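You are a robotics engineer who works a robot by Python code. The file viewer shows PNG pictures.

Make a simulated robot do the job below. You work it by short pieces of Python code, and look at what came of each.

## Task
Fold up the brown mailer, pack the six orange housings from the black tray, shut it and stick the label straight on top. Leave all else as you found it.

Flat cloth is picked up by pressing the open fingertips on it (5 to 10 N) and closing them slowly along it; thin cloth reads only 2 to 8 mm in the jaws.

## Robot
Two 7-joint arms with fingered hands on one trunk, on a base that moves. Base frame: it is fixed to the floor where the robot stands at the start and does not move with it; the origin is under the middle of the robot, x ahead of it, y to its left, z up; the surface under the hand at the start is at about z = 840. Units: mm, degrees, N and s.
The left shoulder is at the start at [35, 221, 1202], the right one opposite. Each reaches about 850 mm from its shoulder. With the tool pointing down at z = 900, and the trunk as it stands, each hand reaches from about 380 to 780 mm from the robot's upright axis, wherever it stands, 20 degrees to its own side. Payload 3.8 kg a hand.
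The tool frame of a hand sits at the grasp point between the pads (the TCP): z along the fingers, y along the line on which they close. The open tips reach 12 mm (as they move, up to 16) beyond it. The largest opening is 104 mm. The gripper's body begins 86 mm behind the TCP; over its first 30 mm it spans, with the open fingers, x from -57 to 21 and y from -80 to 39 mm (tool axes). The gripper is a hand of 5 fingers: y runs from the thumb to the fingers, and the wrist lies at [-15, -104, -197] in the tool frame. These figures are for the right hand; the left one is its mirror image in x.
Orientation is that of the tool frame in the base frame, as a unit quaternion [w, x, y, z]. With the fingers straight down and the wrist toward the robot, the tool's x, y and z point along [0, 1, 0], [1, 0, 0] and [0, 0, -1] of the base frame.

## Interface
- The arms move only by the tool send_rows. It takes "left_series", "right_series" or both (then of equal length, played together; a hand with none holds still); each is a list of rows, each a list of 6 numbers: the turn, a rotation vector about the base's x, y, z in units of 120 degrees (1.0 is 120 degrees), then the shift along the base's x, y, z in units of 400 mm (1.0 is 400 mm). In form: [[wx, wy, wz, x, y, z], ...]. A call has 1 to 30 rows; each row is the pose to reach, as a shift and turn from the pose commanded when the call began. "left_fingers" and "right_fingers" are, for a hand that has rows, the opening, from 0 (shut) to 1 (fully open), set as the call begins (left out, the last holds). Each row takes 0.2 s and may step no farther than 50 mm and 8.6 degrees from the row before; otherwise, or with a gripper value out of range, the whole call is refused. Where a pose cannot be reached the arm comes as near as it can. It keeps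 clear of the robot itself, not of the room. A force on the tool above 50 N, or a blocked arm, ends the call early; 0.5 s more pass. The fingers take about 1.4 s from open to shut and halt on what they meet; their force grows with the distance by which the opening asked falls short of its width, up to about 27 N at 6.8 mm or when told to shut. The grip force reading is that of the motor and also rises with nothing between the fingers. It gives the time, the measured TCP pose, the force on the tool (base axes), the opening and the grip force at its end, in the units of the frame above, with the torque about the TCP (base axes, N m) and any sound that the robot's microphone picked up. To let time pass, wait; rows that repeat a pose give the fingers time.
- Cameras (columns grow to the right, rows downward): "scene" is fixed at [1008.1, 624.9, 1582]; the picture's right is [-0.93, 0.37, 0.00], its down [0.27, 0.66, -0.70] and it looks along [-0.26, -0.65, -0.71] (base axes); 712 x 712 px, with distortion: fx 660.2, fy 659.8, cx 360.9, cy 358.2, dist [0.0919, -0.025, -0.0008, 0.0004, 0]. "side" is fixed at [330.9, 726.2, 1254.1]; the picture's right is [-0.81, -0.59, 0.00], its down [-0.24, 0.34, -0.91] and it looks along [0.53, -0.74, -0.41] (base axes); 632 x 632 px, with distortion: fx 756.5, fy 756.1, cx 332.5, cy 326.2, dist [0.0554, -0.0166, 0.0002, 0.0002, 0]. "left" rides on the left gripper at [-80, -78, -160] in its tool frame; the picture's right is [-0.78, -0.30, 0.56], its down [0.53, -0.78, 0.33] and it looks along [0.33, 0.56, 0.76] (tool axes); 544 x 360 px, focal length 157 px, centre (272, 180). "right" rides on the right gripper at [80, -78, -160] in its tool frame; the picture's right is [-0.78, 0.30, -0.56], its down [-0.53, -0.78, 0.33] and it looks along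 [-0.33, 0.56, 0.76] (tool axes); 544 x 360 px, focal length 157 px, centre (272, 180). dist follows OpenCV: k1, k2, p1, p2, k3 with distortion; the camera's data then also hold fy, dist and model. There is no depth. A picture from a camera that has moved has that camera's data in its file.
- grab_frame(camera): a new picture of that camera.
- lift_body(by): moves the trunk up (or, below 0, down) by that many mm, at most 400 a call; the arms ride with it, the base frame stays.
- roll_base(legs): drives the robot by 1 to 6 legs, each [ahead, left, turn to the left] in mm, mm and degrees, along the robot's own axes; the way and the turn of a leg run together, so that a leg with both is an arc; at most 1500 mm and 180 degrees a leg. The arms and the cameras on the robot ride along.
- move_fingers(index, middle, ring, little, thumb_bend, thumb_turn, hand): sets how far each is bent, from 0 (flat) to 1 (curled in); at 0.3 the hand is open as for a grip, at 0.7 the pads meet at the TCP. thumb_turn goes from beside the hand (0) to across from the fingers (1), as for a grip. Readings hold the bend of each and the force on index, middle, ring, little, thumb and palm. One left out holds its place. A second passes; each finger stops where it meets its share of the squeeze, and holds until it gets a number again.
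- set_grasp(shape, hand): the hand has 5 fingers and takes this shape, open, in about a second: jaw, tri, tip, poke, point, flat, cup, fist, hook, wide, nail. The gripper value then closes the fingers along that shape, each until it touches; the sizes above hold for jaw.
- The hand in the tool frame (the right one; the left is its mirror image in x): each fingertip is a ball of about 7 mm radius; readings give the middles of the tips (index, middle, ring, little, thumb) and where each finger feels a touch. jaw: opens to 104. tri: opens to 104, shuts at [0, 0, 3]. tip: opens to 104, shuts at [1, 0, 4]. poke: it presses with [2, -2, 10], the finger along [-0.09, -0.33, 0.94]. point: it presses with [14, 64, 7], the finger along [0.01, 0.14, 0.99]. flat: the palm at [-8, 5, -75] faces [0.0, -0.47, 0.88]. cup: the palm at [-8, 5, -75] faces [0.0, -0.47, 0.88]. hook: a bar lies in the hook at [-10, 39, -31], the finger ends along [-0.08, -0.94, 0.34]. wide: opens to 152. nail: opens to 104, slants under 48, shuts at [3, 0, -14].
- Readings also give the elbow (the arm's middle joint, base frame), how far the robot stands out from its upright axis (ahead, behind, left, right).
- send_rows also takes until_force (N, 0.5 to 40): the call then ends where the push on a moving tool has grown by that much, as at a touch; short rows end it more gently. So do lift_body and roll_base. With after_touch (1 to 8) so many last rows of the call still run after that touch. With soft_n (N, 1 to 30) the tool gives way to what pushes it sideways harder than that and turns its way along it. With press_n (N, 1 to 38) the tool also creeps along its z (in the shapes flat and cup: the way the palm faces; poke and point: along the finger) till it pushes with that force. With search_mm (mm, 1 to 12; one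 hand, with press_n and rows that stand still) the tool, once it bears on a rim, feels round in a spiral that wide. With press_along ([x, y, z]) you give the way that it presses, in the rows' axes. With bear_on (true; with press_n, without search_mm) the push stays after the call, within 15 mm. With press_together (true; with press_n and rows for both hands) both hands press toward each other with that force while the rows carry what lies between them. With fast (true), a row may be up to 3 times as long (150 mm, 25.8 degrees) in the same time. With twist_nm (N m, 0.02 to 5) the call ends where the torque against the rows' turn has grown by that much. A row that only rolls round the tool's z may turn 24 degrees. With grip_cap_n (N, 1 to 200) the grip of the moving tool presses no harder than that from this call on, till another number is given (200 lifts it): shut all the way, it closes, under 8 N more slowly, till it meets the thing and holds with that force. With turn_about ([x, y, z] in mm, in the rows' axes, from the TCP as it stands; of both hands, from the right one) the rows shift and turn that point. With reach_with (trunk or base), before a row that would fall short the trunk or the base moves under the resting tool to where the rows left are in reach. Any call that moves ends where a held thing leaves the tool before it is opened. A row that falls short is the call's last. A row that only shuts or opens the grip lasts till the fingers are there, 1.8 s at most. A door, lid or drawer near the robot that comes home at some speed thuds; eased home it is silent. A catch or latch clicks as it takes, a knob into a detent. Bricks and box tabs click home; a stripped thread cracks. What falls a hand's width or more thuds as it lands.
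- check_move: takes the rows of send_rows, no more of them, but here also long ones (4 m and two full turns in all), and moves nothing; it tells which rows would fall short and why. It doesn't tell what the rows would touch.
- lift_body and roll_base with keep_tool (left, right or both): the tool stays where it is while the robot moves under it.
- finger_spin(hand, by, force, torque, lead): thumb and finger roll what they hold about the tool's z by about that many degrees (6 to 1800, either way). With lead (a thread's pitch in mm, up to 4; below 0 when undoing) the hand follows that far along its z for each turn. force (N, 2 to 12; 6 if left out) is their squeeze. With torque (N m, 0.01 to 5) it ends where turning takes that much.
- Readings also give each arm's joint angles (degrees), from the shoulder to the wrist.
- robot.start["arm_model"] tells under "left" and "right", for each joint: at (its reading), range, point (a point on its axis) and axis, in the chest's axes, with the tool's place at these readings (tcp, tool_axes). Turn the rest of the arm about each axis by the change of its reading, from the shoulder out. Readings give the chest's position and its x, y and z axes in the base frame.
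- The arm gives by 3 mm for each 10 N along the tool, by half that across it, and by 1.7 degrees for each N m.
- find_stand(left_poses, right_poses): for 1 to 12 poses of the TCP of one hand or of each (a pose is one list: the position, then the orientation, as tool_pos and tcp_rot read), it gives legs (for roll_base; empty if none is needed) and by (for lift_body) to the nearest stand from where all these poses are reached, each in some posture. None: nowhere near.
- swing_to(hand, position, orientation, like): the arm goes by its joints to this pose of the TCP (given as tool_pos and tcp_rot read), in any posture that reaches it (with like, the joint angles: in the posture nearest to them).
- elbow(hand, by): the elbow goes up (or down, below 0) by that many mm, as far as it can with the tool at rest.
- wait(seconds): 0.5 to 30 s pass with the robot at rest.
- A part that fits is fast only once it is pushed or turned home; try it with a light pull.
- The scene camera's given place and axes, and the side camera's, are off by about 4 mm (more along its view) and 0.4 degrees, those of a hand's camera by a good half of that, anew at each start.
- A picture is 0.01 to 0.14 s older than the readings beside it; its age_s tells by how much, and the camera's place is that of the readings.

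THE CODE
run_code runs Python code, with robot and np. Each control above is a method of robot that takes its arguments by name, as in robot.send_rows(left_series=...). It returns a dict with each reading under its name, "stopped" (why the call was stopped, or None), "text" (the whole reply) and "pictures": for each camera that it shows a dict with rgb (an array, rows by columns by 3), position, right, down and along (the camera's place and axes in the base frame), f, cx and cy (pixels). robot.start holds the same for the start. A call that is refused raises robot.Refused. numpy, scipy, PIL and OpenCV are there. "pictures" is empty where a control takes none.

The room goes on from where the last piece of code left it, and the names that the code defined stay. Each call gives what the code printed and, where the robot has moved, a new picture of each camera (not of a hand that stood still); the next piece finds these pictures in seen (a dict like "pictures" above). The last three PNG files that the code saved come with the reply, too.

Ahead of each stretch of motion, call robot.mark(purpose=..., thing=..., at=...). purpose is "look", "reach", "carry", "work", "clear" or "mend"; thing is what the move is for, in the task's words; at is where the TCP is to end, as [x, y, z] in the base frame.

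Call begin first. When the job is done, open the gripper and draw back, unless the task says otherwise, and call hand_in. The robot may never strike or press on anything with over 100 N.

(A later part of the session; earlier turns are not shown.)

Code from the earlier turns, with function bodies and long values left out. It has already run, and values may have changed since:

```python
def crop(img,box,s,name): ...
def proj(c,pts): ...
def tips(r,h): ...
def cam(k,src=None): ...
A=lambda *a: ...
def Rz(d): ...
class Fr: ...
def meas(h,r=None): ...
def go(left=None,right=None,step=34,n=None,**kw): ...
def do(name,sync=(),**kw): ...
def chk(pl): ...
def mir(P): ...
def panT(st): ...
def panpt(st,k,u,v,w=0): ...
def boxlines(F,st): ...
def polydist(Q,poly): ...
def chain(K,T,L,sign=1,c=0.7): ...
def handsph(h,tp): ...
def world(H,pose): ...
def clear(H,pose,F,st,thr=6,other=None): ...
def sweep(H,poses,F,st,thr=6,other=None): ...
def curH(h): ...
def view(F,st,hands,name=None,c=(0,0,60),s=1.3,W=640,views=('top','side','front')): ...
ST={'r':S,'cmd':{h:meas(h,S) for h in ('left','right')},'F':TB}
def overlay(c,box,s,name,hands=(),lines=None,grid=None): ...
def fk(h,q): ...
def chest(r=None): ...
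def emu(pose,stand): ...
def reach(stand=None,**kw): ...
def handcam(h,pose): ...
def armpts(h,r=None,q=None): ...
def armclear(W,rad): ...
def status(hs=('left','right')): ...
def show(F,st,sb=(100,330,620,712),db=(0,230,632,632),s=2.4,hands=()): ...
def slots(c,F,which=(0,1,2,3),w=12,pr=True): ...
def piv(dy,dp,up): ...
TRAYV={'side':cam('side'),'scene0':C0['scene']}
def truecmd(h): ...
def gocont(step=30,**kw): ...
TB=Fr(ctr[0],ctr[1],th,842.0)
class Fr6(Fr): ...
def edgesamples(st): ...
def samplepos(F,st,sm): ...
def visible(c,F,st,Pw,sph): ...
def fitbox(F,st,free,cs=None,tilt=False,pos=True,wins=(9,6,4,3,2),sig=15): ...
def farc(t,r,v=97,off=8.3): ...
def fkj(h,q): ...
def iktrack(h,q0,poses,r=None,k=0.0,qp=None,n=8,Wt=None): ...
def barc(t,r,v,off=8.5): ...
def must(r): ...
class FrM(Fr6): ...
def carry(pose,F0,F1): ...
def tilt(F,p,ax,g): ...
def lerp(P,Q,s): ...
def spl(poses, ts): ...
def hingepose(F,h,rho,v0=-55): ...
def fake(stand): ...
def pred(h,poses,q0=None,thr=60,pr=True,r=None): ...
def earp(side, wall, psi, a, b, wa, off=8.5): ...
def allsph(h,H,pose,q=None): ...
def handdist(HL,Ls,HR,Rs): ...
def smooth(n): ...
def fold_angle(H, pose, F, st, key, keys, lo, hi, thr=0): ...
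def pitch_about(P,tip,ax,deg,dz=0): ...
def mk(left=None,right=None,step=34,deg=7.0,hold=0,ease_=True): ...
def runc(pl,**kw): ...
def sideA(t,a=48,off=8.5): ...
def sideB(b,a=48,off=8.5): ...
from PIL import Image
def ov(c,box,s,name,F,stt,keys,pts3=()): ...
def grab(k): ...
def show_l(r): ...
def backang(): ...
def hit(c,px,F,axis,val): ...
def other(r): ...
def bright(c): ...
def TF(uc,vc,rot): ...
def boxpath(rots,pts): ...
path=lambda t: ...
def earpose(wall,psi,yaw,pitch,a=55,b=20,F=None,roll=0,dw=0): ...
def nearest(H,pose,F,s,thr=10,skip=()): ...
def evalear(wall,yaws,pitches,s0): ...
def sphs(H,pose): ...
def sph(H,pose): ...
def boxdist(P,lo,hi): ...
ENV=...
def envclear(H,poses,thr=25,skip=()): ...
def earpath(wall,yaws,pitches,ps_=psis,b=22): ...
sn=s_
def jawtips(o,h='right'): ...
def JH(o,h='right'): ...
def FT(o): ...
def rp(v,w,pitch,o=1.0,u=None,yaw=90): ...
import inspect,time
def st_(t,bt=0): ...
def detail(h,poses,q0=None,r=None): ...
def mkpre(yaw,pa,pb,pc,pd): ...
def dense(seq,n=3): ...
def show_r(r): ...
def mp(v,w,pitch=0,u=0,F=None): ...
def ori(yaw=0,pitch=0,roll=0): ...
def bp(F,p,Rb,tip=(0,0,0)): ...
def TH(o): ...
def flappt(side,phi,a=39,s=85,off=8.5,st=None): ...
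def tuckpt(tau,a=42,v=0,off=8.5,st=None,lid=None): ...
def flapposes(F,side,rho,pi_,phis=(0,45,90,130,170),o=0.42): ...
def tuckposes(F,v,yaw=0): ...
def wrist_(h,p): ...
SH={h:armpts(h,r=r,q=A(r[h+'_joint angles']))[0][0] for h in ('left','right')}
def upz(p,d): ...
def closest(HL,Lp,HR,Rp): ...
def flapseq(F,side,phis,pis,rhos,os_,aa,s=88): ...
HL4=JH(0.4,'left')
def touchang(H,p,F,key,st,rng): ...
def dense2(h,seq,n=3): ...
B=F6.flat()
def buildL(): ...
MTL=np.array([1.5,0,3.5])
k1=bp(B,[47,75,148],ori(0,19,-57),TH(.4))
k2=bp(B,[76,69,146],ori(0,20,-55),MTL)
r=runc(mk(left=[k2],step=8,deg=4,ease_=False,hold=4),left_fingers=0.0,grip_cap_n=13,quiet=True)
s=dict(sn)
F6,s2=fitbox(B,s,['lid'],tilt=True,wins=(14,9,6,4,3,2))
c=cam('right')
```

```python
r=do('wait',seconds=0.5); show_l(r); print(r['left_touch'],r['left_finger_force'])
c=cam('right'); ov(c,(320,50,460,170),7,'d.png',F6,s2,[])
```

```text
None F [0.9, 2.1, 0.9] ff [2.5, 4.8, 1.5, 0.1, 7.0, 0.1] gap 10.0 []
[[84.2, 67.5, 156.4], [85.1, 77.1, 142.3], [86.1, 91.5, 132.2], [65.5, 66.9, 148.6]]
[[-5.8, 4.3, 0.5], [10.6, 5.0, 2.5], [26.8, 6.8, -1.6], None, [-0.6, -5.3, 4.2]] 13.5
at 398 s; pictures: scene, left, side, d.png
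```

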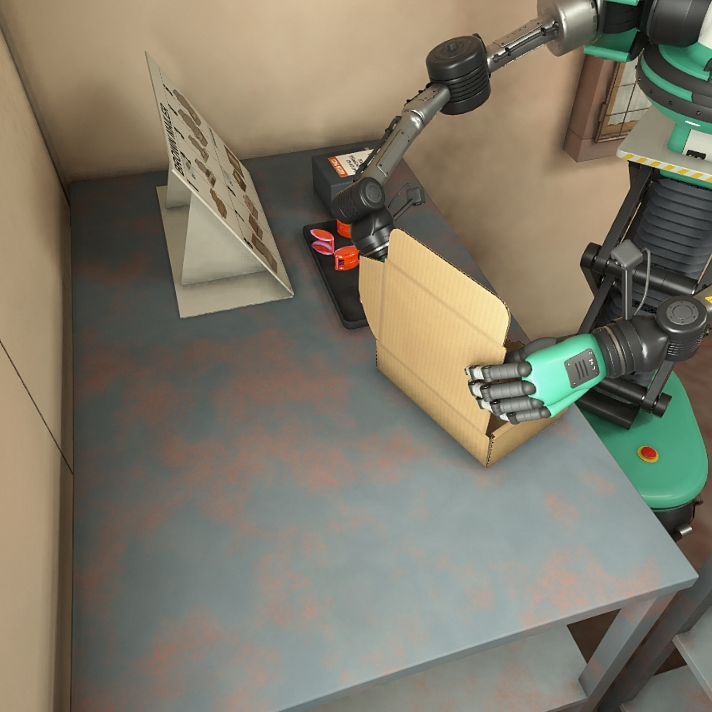

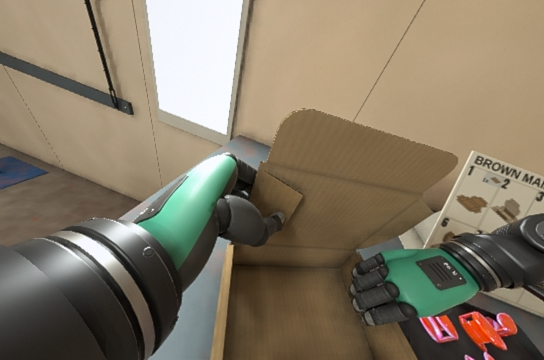

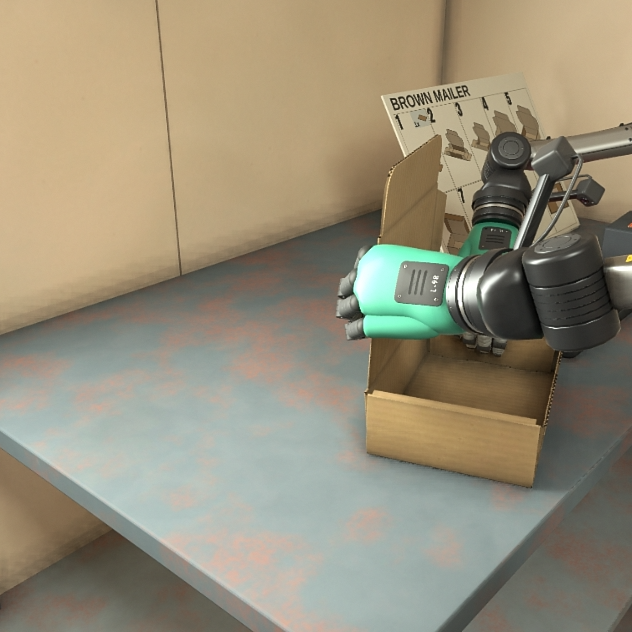

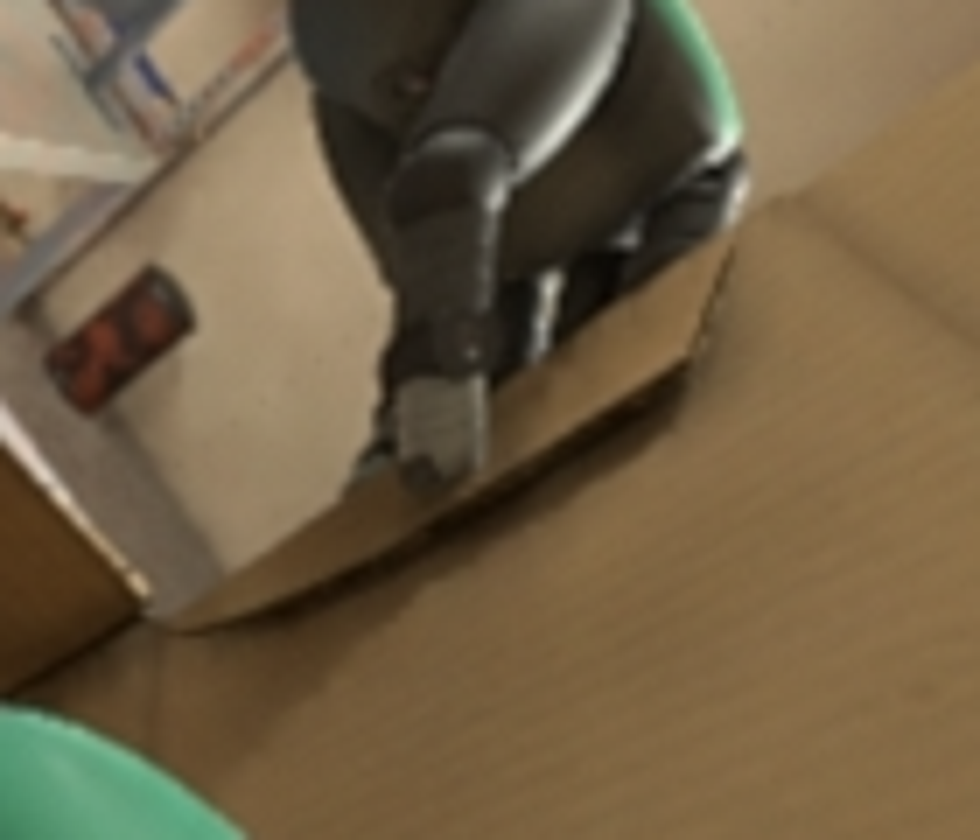

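```python
print({k:(v['rgb'].shape,np.round(TB.inv(A(v['position']))).tolist()) for k,v in TRAYV.items()})
HS=[(-75,-345),(-125,-400),(-60,-440),(-28,-505),(-88,-530),(-145,-530)]
def tile(keys,pts,half=48,S=200,name='a.png',w=22):
    im=Image.new('RGB',(S*len(pts),S*len(keys)))
    for i,k in enumerate(keys):
        c=TRAYV[k]
        for j,p in enumerate(pts):
            P=TB.p([p[0],p[1],w]); uv=np.array(proj(c,np.array([P])))[0]
            d=(P-A(c['position']))@A(c['along'])
            if d<20: continue
            hp=half*c['f']/d
            t=Image.fromarray(c['rgb']).transform((S,S),Image.EXTENT,(uv[0]+.5-hp,uv[1]+.5-hp,uv[0]+.5+hp,uv[1]+.5+hp),Image.BICUBIC)
            im.paste(t,(j*S,i*S))
    im.save(name)
tile(['scene4','side','side3','l1','l2'],HS,name='a.png')
tile(['r1','r2','l3','side2','side5'],HS,name='b.png')
```

```text
{'side': ((632, 632, 3), [-487.0, 528.0, 413.0]), 'scene0': ((712, 712, 3), [200.0, 484.0, 740.0]), 'scene1': ((712, 712, 3), [200.0, 484.0, 740.0]), 'scene2': ((712, 712, 3), [200.0, 484.0, 740.0]), 'side2': ((632, 632, 3), [-487.0, 528.0, 413.0]), 'r1': ((360, 544, 3), [-342.0, -383.0, 325.0]), 'side3': ((632, 632, 3), [-485.0, 528.0, 412.0]), 'scene3': ((712, 712, 3), [198.0, 484.0, 740.0]), 'r2': ((360, 544, 3), [-249.0, -302.0, 207.0]), 'scene4': ((712, 712, 3), [200.0, 484.0, 740.0]), 'side4': ((632, 632, 3), [-487.0, 528.0, 413.0]), 'l1': ((360, 544, 3), [-288.0, -374.0, 208.0]), 'side5': ((632, 632, 3), [-487.0, 528.0, 413.0]), 'l2': ((360, 544, 3), [-298.0, -380.0, 169.0]), 'l3': ((360, 544, 3), [-380.0, -93.0, 295.0])}
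at 398 s; pictures: a.png, b.png
```

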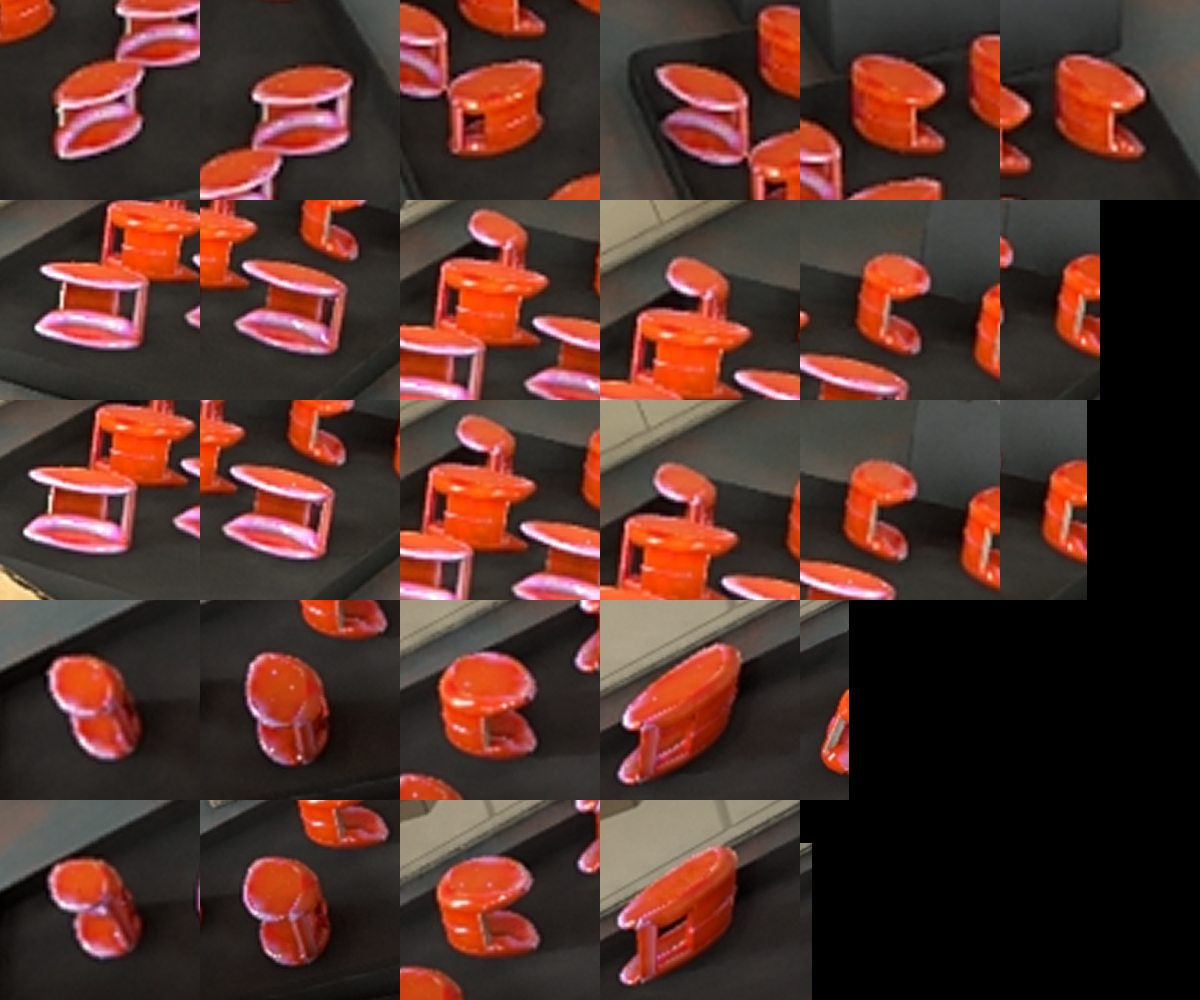

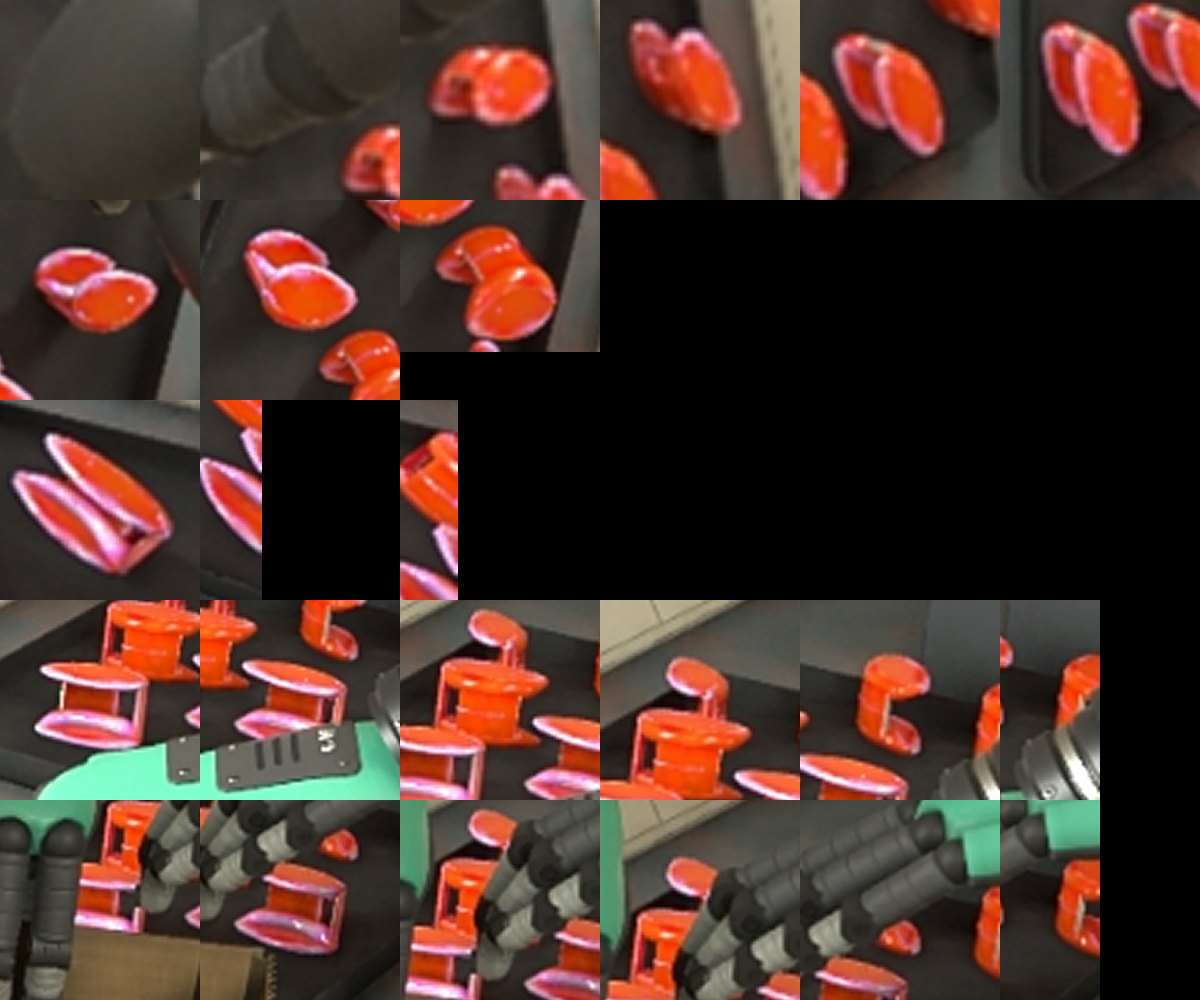

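```python
import cv2
from scipy.optimize import least_squares
def omask(c):
    x=c['rgb'].astype(float); R_,G_,B_=x[...,0],x[...,1],x[...,2]
    m=np.clip((R_-np.maximum(G_,0)-22)/45,0,1)*np.clip((R_-95)/60,0,1)
    m*=np.clip(((R_-G_)/(R_+1)-0.16)/0.1,0,1)
    m*=np.clip(1-((G_-B_)/(R_-G_+1)-0.75)/0.3,0,1)
    pink=np.clip((np.minimum(R_,B_)-150)/40,0,1)*np.clip((R_-G_-5)/15,0,1)
    return np.maximum(m,pink)
ang=np.linspace(0,2*np.pi,24,endpoint=False)
def hparts(sh):
    a,b,H,t,e=sh; z0=3
    ex=a*np.cos(ang); ey=b*np.sin(ang)*np.abs(np.sin(ang))**e
    def fl(zm): return np.vstack([np.c_[ex,ey,np.full(24,zm)],np.c_[ex*.88,ey*.8,np.full(24,zm-t/2)],np.c_[ex*.88,ey*.8,np.full(24,zm+t/2)]])
    parts=[fl(z0+t/2),fl(z0+H-t/2)]
    for x0,x1 in ((-0.52,-0.17),(-0.17,0.17),(0.17,0.52)):
        P=[]
        for x in (x0,x1):
            y=-b*0.92*np.sqrt(1-x*x)**(1+e)
            P+=[[x*a,y+dy,z] for dy in (0,5) for z in (z0+2,z0+H-2)]
        parts.append(np.array(P))
    parts.append(np.array([[x,y,z] for x in (-a*.98,-a*.82) for y in (-5,0) for z in (z0+2,z0+H-2)]))
    return parts
def render(c,hs,sh,box,off=(0,0),ss=3):
    x0,y0,x1,y1=box; im=np.zeros(((y1-y0)*ss,(x1-x0)*ss),np.uint8); parts=hparts(sh); n=np.cumsum([0]+[len(p) for p in parts]); allp=np.vstack(parts)
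    for (u,v,th) in hs:
        Pt=allp@Rz(th).T+[u,v,0]; W=Pt@TB.R.T+TB.o
        uv=(np.array(proj(c,W))+off-[x0,y0]+0.5)*ss-0.5
        for i in range(len(parts)):
            h=cv2.convexHull((uv[n[i]:n[i+1]]*16).round().astype(np.int32)); cv2.fillConvexPoly(im,h,255,cv2.LINE_8,4)
    return cv2.resize(im.astype(np.float32)/255,(x1-x0,y1-y0),interpolation=cv2.INTER_AREA)
hs0=np.array([(-75,-345,-20),(-125,-400,-5),(-60,-440,165),(-28,-505,-110),(-88,-530,70),(-145,-530,75)],float); sh0=[26,14,38,7,0.15]
VK={'scene4':(295,195,420,315),'side':(490,245,632,335),'l1':(320,20,544,190),'l2':(320,15,544,185),'r1':None,'r2':None}
for k in ('r1','r2'):
    c=TRAYV[k]; uv=np.array(proj(c,np.array([TB.p([h[0],h[1],20]) for h in hs0]))); lo=np.maximum(uv.min(0)-30,0).astype(int); hi=np.minimum(uv.max(0)+30,[544,360]).astype(int); VK[k]=(lo[0],lo[1],hi[0],hi[1])
print(VK)
def showfit(hs,sh,offs,name='a.png'):
    im=Image.new('RGB',(1500,1000))
    for i,(k,bx) in enumerate(VK.items()):
        c=TRAYV[k]; s=min(500/(bx[2]-bx[0]),500/(bx[3]-bx[1])); t=np.array(Image.fromarray(c['rgb']).crop(bx).resize((int((bx[2]-bx[0])*s),int((bx[3]-bx[1])*s)),Image.BICUBIC))
        m=cv2.resize(render(c,hs,sh,bx,offs.get(k,(0,0))),t.shape[1::-1],interpolation=cv2.INTER_LINEAR)
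        cs,_=cv2.findContours((m>.5).astype(np.uint8),cv2.RETR_LIST,cv2.CHAIN_APPROX_NONE); cv2.drawContours(t,cs,-1,(0,255,0),1)
        im.paste(Image.fromarray(t),((i%3)*500,(i//3)*500))
    im.save(name)
showfit(hs0,sh0,{})
im=Image.new('L',(1500,1000))
for i,(k,bx) in enumerate(VK.items()):
    s=min(500/(bx[2]-bx[0]),500/(bx[3]-bx[1])); im.paste(Image.fromarray((omask(TRAYV[k])*255).astype(np.uint8)).crop(bx).resize((int((bx[2]-bx[0])*s),int((bx[3]-bx[1])*s))),((i%3)*500,(i//3)*500))
im.save('b.png')
```

```text
{'scene4': (295, 195, 420, 315), 'side': (490, 245, 632, 335), 'l1': (320, 20, 544, 190), 'l2': (320, 15, 544, 185), 'r1': (np.int64(243), np.int64(194), np.int64(345), np.int64(360)), 'r2': (np.int64(171), np.int64(233), np.int64(338), np.int64(360))}
code218:7: RuntimeWarning: divide by zero encountered in divide
  m*=np.clip(1-((G_-B_)/(R_-G_+1)-0.75)/0.3,0,1)
code218:7: RuntimeWarning: invalid value encountered in divide
  m*=np.clip(1-((G_-B_)/(R_-G_+1)-0.75)/0.3,0,1)
code218:48: RuntimeWarning: invalid value encountered in cast
  s=min(500/(bx[2]-bx[0]),500/(bx[3]-bx[1])); im.paste(Image.fromarray((omask(TRAYV[k])*255).astype(np.uint8)).crop(bx).resize((int((bx[2]-bx[0])*s),int((bx[3]-bx[1])*s))),((i%3)*500,(i//3)*500))
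at 398 s; pictures: a.png, b.png
```

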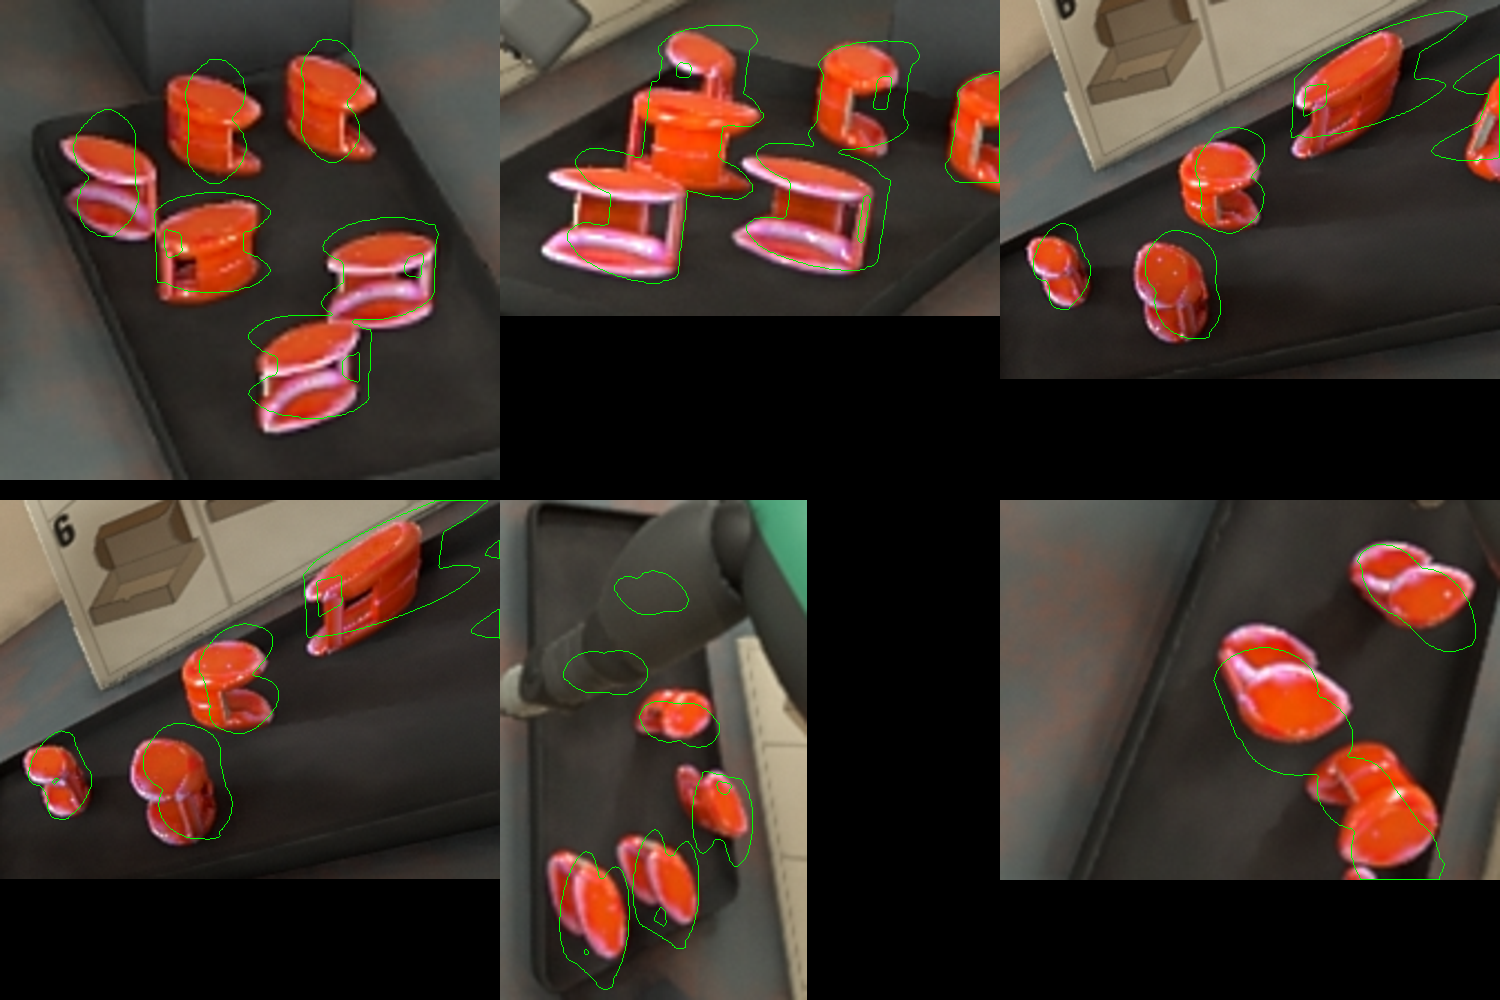

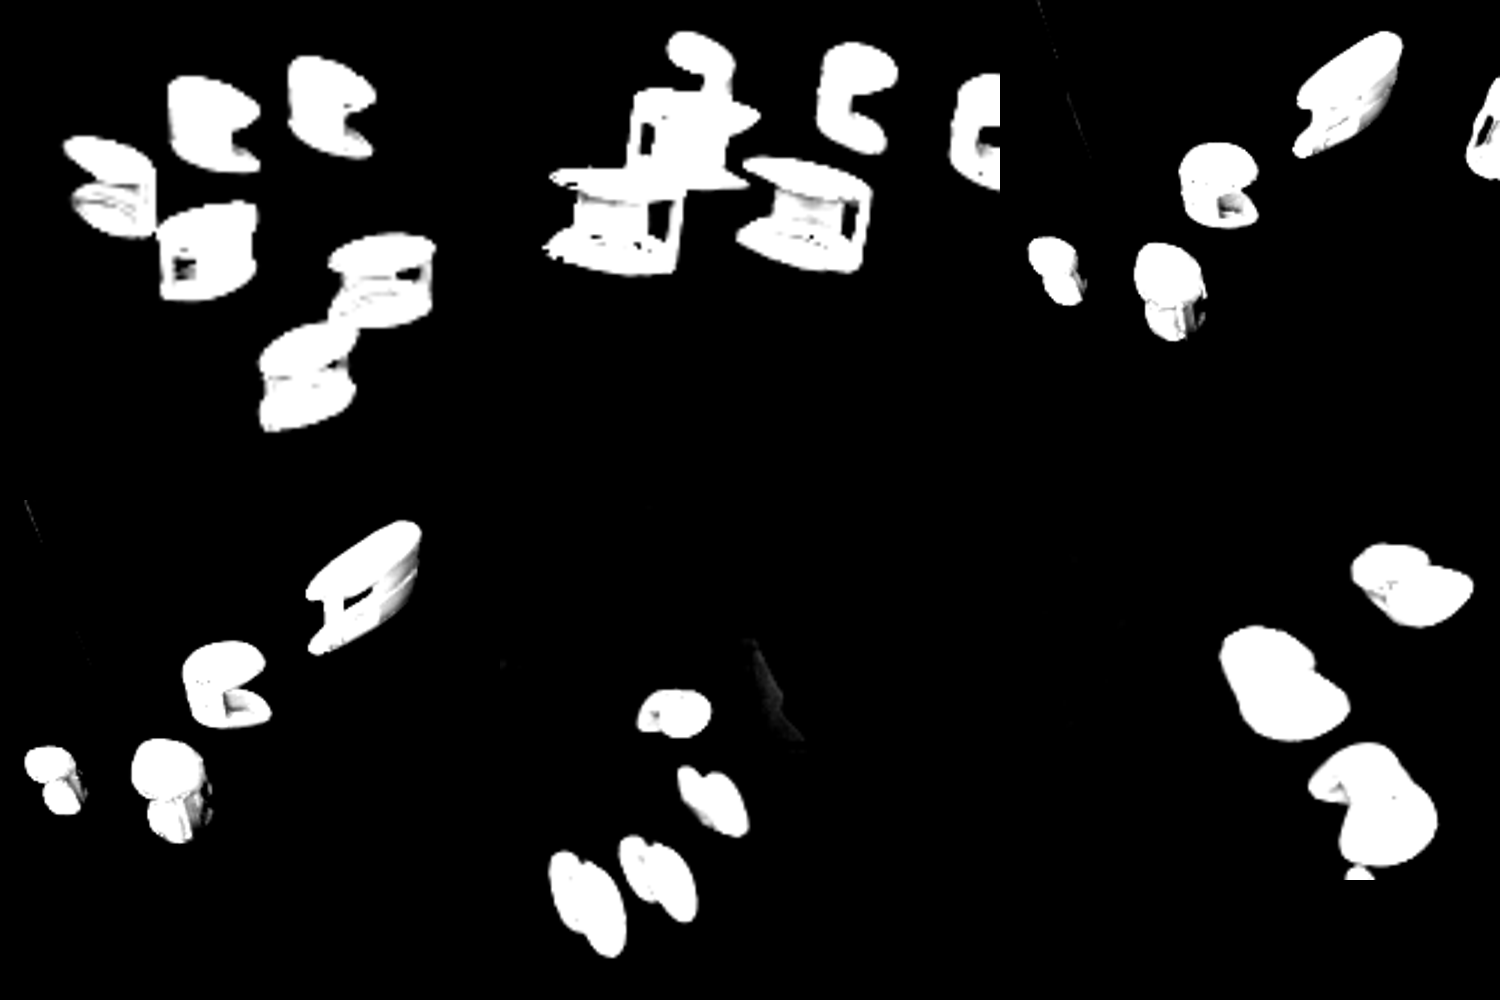

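```python
VK['r1']=(243,252,345,360); VK={k:tuple(int(i) for i in v) for k,v in VK.items()}
MK={k:np.nan_to_num(omask(TRAYV[k]))[v[1]:v[3],v[0]:v[2]].astype(np.float32) for k,v in VK.items()}
keys=list(VK)
def unpack(x): return x[:18].reshape(6,3),x[18:23],{k:x[23+2*i:25+2*i] for i,k in enumerate(keys)}
def resid(x,sg,pw):
    hs,sh,offs=unpack(x); out=[]
    for k in keys:
        d=render(TRAYV[k],hs,sh,VK[k],offs[k])-MK[k]
        if k=='r1': d=render(TRAYV[k],hs[2:],sh,VK[k],offs[k])-MK[k]
        out.append(cv2.GaussianBlur(d,(0,0),sg)[::2,::2].ravel()*(1.0 if k in('scene4','side') else 0.6))
    out.append(x[23:]*pw)
    return np.concatenate(out)
x=np.r_[np.array([(-72,-340,15),(-120,-396,-8),(-58,-436,185),(-28,-500,-85),(-88,-526,95),(-143,-526,95)],float).ravel(),[25,13,36,7,0.15],np.zeros(12)]
stp=np.r_[np.tile([.6,.6,2],6),[.5,.4,.5,.7,.08],np.full(12,.4)]
def gn(f,x,stp,its):
    for it in range(its):
        r0=f(x); J=np.array([(f(x+np.eye(len(x))[i]*stp[i])-f(x-np.eye(len(x))[i]*stp[i]))/2 for i in range(len(x))]).T
        d=np.linalg.solve(J.T@J+0.02*np.eye(len(x)),-J.T@r0); d=np.clip(d,-8,8); x=x+d*stp
    return x,float((f(x)**2).sum())
t0=time.time()
for sg,pw,its in ((3,0.6,4),(1.5,0.7,4),(0.8,0.7,4)):
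    x,e=gn(lambda y:resid(y,sg,pw),x,stp,its); print(sg,round(e,1),round(time.time()-t0))
hs,sh,offs=unpack(x); print(np.round(hs,1).tolist(),np.round(sh,2),{k:np.round(v,1).tolist() for k,v in offs.items()})
showfit(hs,sh,offs)
```

```text
3 32.5 4
code218:13: RuntimeWarning: divide by zero encountered in power
  ex=a*np.cos(ang); ey=b*np.sin(ang)*np.abs(np.sin(ang))**e
code218:13: RuntimeWarning: invalid value encountered in multiply
  ex=a*np.cos(ang); ey=b*np.sin(ang)*np.abs(np.sin(ang))**e
code218:30: RuntimeWarning: invalid value encountered in cast
  h=cv2.convexHull((uv[n[i]:n[i+1]]*16).round().astype(np.int32)); cv2.fillConvexPoly(im,h,255,cv2.LINE_8,4)
1.5 69.9 83
0.8 115.3 238
[[-74.4, -340.9, 18.0], [-124.9, -393.0, -3.7], [-59.7, -434.7, 191.1], [-30.3, -496.2, -52.4], [-88.4, -526.9, 130.9], [-145.2, -524.4, 119.3]] [24.52 13.19 33.87  5.57  0.07] {'scene4': [-1.1, -0.3], 'side': [-1.2, -1.1], 'l1': [-0.2, -0.6], 'l2': [-0.6, -0.6], 'r1': [-1.1, -0.4], 'r2': [-2.0, -1.4]}
at 398 s; pictures: a.png
```

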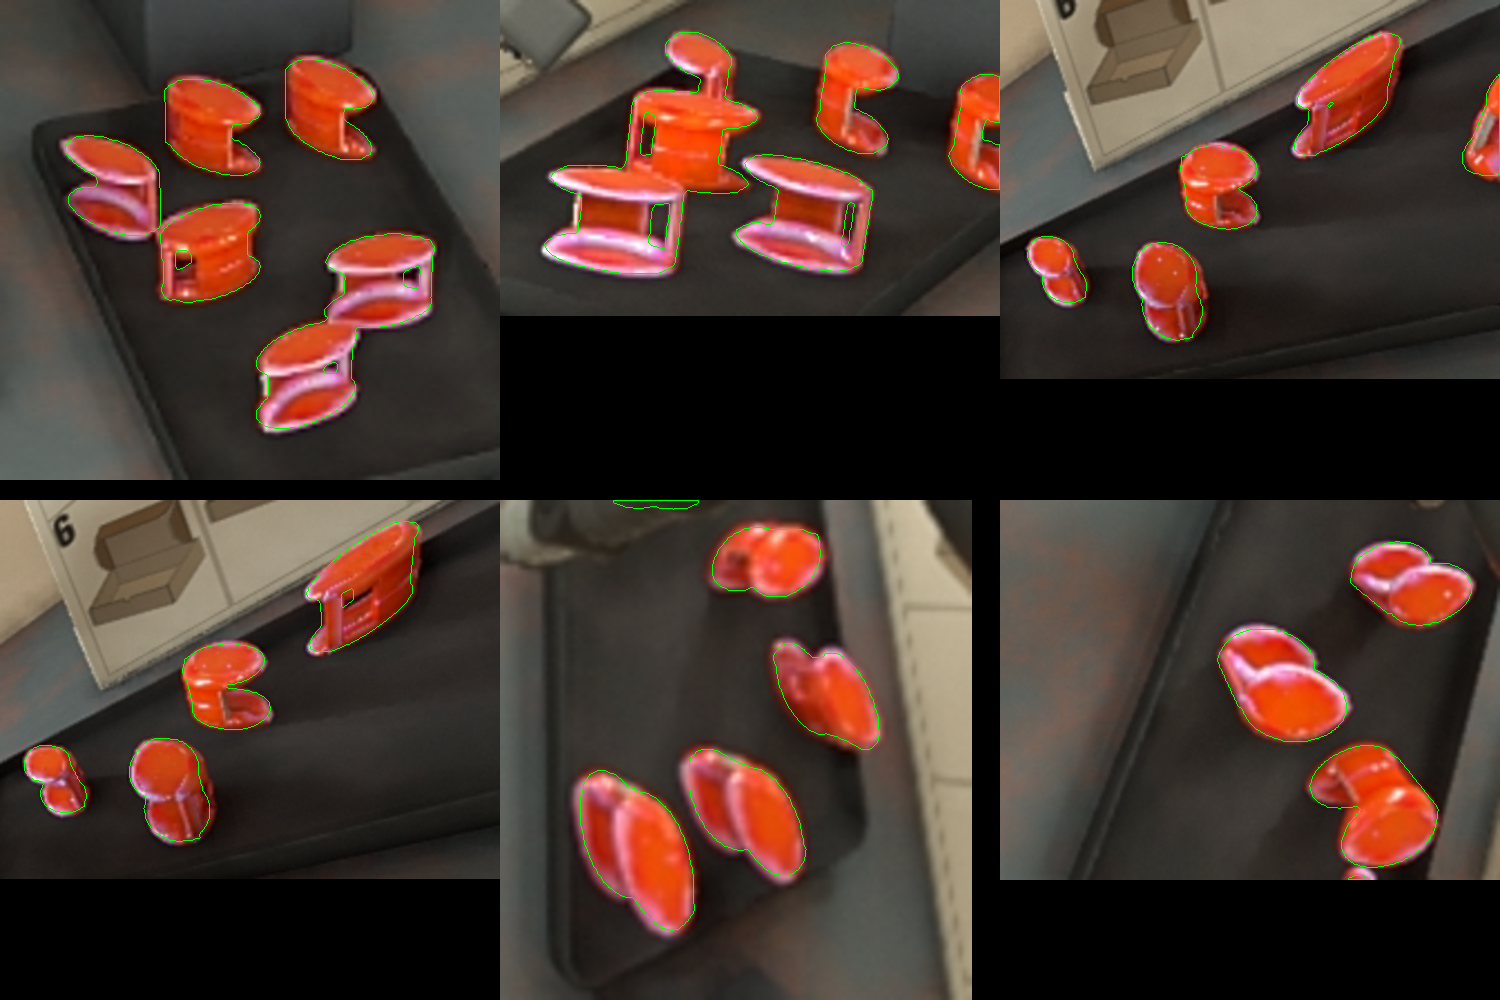

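```python
HSF=hs.copy(); HSH=sh.copy(); ENV0=dict(ENV)
GP=np.array([-2.0,0,3.3])
gy=[(h[2]+90)%180 for h in HSF]; print(np.round(gy))
def pickp(i,w=32.5): return bp(TB,[HSF[i][0],HSF[i][1],w],ori(gy[i]),GP)
PL=[(-25,56),(-25,0),(-25,-55),(24,56),(24,0),(24,-55)]
def placep(j,w=32.3,yaw=0): return bp(B,[PL[j][0],PL[j][1],w],ori(yaw),GP)
HLp=curH('left'); Lp=meas('left'); H42=JH(0.42); H26=JH(0.25)
sp=dict(sn); sp['flL']=172; sp['lid']=5
for yaw in (0,12):
  for j in range(6):
    print(yaw,j,[closest(HLp,Lp,H42,placep(j,w,yaw)) for w in (32,75,115)],nearest(H42,placep(j,32,yaw),B,sp,thr=10),nearest(H42,placep(j,110,yaw),B,sp,thr=10))
for i in range(6):
    print(i,envclear(H42,[pickp(i)],skip=('hous','tray','table')),end=' '); pred('right',[pickp(i,110),pickp(i)],thr=90)
```

```text
[108.  86. 101.  38.  41.  29.]
0 0 [(-14, 'motor', 'cam'), (-13, 'motor', 'cam'), (-4, 'cam', 'cam')] {'thumbM-front': 4.9, 'thumbD-front': 6.1} {}
0 1 [(38, 'motor', 'cam'), (26, 'cam', 'cam'), (11, 'cam', 'cam')] {'thumbM-front': 4.9, 'thumbD-front': 6.1} {}
0 2 [(88, 'cam', 'cam'), (66, 'cam', 'cam'), (56, 'cam', 'cam')] {'thumbM-front': 4.9, 'thumbD-front': 6.1, 'littleM-brR': 7.2, 'littleD-brR': 7.7, 'littleM-inR': 7.2, 'littleD-inR': 7.7} {}
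0 3 [(-25, 'wrist', 'cam'), (-18, 'cam', 'cam'), (-40, 'cam', 'cam')] {'ringP-back': 8.7, 'ringM-back': 7.0, 'ringD-back': 8.8, 'middleP-lid': 8.8, 'middleM-lid': 9.3, 'ringP-lid': 4.2, 'ringM-lid': 4.7, 'littleP-lid': 8.6, 'littleM-lid': 9.1, 'middleP-flL': 8.5} {'middleP-lid': 7.2, 'middleM-lid': 7.7, 'ringP-lid': 2.6, 'ringM-lid': 3.1, 'ringD-lid': 8.4, 'littleP-lid': 7.1, 'littleM-lid': 7.6, 'indexP-flL': 6.0, 'indexM-flL': 6.5, 'indexD-flL': 8.9, 'middleP-flL': 0.5, 'middleM-flL': 1.0, 'middleD-flL': 6.3}
0 4 [(26, 'wrist', 'cam'), (11, 'cam', 'cam'), (-8, 'cam', 'cam')] {'ringP-back': 8.7, 'ringM-back': 7.0, 'ringD-back': 8.8, 'middleP-lid': 8.8, 'middleM-lid': 9.3, 'ringP-lid': 4.2, 'ringM-lid': 4.7, 'littleP-lid': 8.6, 'littleM-lid': 9.1} {'middleP-lid': 7.2, 'middleM-lid': 7.7, 'ringP-lid': 2.6, 'ringM-lid': 3.1, 'ringD-lid': 8.4, 'littleP-lid': 7.1, 'littleM-lid': 7.6}
0 5 [(79, 'wrist', 'cam'), (56, 'cam', 'cam'), (46, 'cam', 'cam')] {'ringP-back': 8.7, 'ringM-back': 7.0, 'ringD-back': 8.8, 'middleP-lid': 8.8, 'middleM-lid': 9.3, 'ringP-lid': 4.2, 'ringM-lid': 4.7, 'littleP-lid': 8.6, 'littleM-lid': 9.1, 'littleM-brR': 7.2, 'littleD-brR': 7.7, 'littleM-inR': 7.2, 'littleD-inR': 7.7} {'middleP-lid': 7.2, 'middleM-lid': 7.7, 'ringP-lid': 2.6, 'ringM-lid': 3.1, 'ringD-lid': 8.4, 'littleP-lid': 7.1, 'littleM-lid': 7.6, 'littleP-flR': 9.5}
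12 0 [(9, 'motor', 'cam'), (10, 'motor', 'cam'), (10, 'cam', 'cam')] {'thumbM-front': 5.1, 'thumbD-front': 6.4} {}
12 1 [(61, 'motor', 'cam'), (48, 'cam', 'cam'), (37, 'cam', 'cam')] {'thumbM-front': 5.1, 'thumbD-front': 6.4} {}
12 2 [(104, 'thumbD', 'indexP'), (89, 'cam', 'cam'), (81, 'cam', 'cam')] {'thumbM-front': 5.1, 'thumbD-front': 6.4} {}
12 3 [(0, 'wrist', 'cam'), (-15, 'thumbM', 'indexP'), (-35, 'cam', 'cam')] {'ringP-back': 5.7, 'ringM-back': 2.6, 'ringD-back': 4.4, 'littleM-back': 3.6, 'littleD-back': 4.1, 'middleP-lid': 8.4, 'middleM-lid': 8.9, 'ringP-lid': -0.2, 'ringM-lid': 0.3, 'littleP-lid': 0.5, 'littleM-lid': 1.0, 'littleD-lid': 4.3, 'middleP-flL': 7.5} {'middleP-lid': 6.8, 'middleM-lid': 7.3, 'ringP-lid': -1.7, 'ringM-lid': -1.2, 'ringD-lid': 4.0, 'littleP-lid': -1.1, 'littleM-lid': -0.6, 'littleD-lid': 2.7, 'middleP-flL': -0.2, 'middleM-flL': 0.3, 'middleD-flL': 4.1, 'ringP-flL': 4.0, 'ringM-flL': 4.5, 'ringD-flL': 7.1}
12 4 [(37, 'thumbD', 'indexP'), (27, 'cam', 'cam'), (12, 'cam', 'cam')] {'ringP-back': 5.7, 'ringM-back': 2.6, 'ringD-back': 4.4, 'littleM-back': 3.6, 'littleD-back': 4.1, 'middleP-lid': 8.4, 'middleM-lid': 8.9, 'ringP-lid': -0.2, 'ringM-lid': 0.3, 'littleP-lid': 0.5, 'littleM-lid': 1.0, 'littleD-lid': 4.3} {'middleP-lid': 6.8, 'middleM-lid': 7.3, 'ringP-lid': -1.7, 'ringM-lid': -1.2, 'ringD-lid': 4.0, 'littleP-lid': -1.1, 'littleM-lid': -0.6, 'littleD-lid': 2.7}
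12 5 [(85, 'thumbD', 'indexP'), (75, 'cam', 'cam'), (66, 'cam', 'cam')] {'ringP-back': 5.7, 'ringM-back': 2.6, 'ringD-back': 4.4, 'littleM-back': 3.6, 'littleD-back': 4.1, 'middleP-lid': 8.4, 'middleM-lid': 8.9, 'ringP-lid': -0.2, 'ringM-lid': 0.3, 'littleP-lid': 0.5, 'littleM-lid': 1.0, 'littleD-lid': 4.3} {'middleP-lid': 6.8, 'middleM-lid': 7.3, 'ringP-lid': -1.7, 'ringM-lid': -1.2, 'ringD-lid': 4.0, 'littleP-lid': -1.1, 'littleM-lid': -0.6, 'littleD-lid': 2.7}
0 {}   right q_end [69, 58, -72, 64, 116, -68, -76] margin [94, 81, 75, 62, 48, 41, 96] {'card': 20}
1 {}   right q_end [64, 80, -76, 95, 111, -45, -48] margin [100, 63, 71, 45, 53, 60, 124] {'rwall': 66}
2 {'card': (22.9, 'motor', 0)}   right q_end [65, 70, -71, 67, 122, -66, -79] margin [98, 74, 76, 65, 42, 41, 93] {'card': 17}
3 {'card': (17.0, 'littleP', 0)}   right q_end [65, 88, -80, 92, 83, -34, 8] margin [99, 55, 67, 48, 79, 70, 164] {'disp': 87, 'rwall': 39}
4 {'disp': (22.4, 'thumbP', 0)}   right q_end [61, 100, -81, 105, 85, -28, 6] margin [104, 42, 66, 35, 73, 76, 166] {'disp': 86, 'rwall': 5}
5 {}   right q_end [64, 106, -88, 121, 53, -32, 47] margin [103, 34, 59, 18, 95, 75, 125] {'disp': 89, 'rwall': -10}
at 398 s; pictures: none, as the robot has not moved
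```

```python
c=TRAYV['scene4']; crop(c['rgb'],(300,130,420,230),9,'a.png')
for k in TRAYV:
    cc=TRAYV[k]; print(k,np.round(proj(cc,np.array([TB.p([-170,-655,86])]))).tolist())
c=TRAYV['side2']; 
# rectify the card
crop(c['rgb'],(370,60,600,290),5,'b.png')
c=TRAYV['scene0']; crop(c['rgb'],(300,130,420,230),9,'c.png')
```

```text
side [[688.0, 221.0]]
scene0 [[370.0, 155.0]]
scene1 [[370.0, 155.0]]
scene2 [[370.0, 155.0]]
side2 [[688.0, 221.0]]
r1 [[295.0, 508.0]]
side3 [[693.0, 219.0]]
scene3 [[369.0, 158.0]]
r2 [[4.0, 1065.0]]
scene4 [[370.0, 155.0]]
side4 [[688.0, 221.0]]
l1 [[-10000.0, -10000.0]]
side5 [[688.0, 221.0]]
l2 [[-10000.0, -10000.0]]
l3 [[2065.0, 763.0]]
at 398 s; pictures: a.png, b.png, c.png
```

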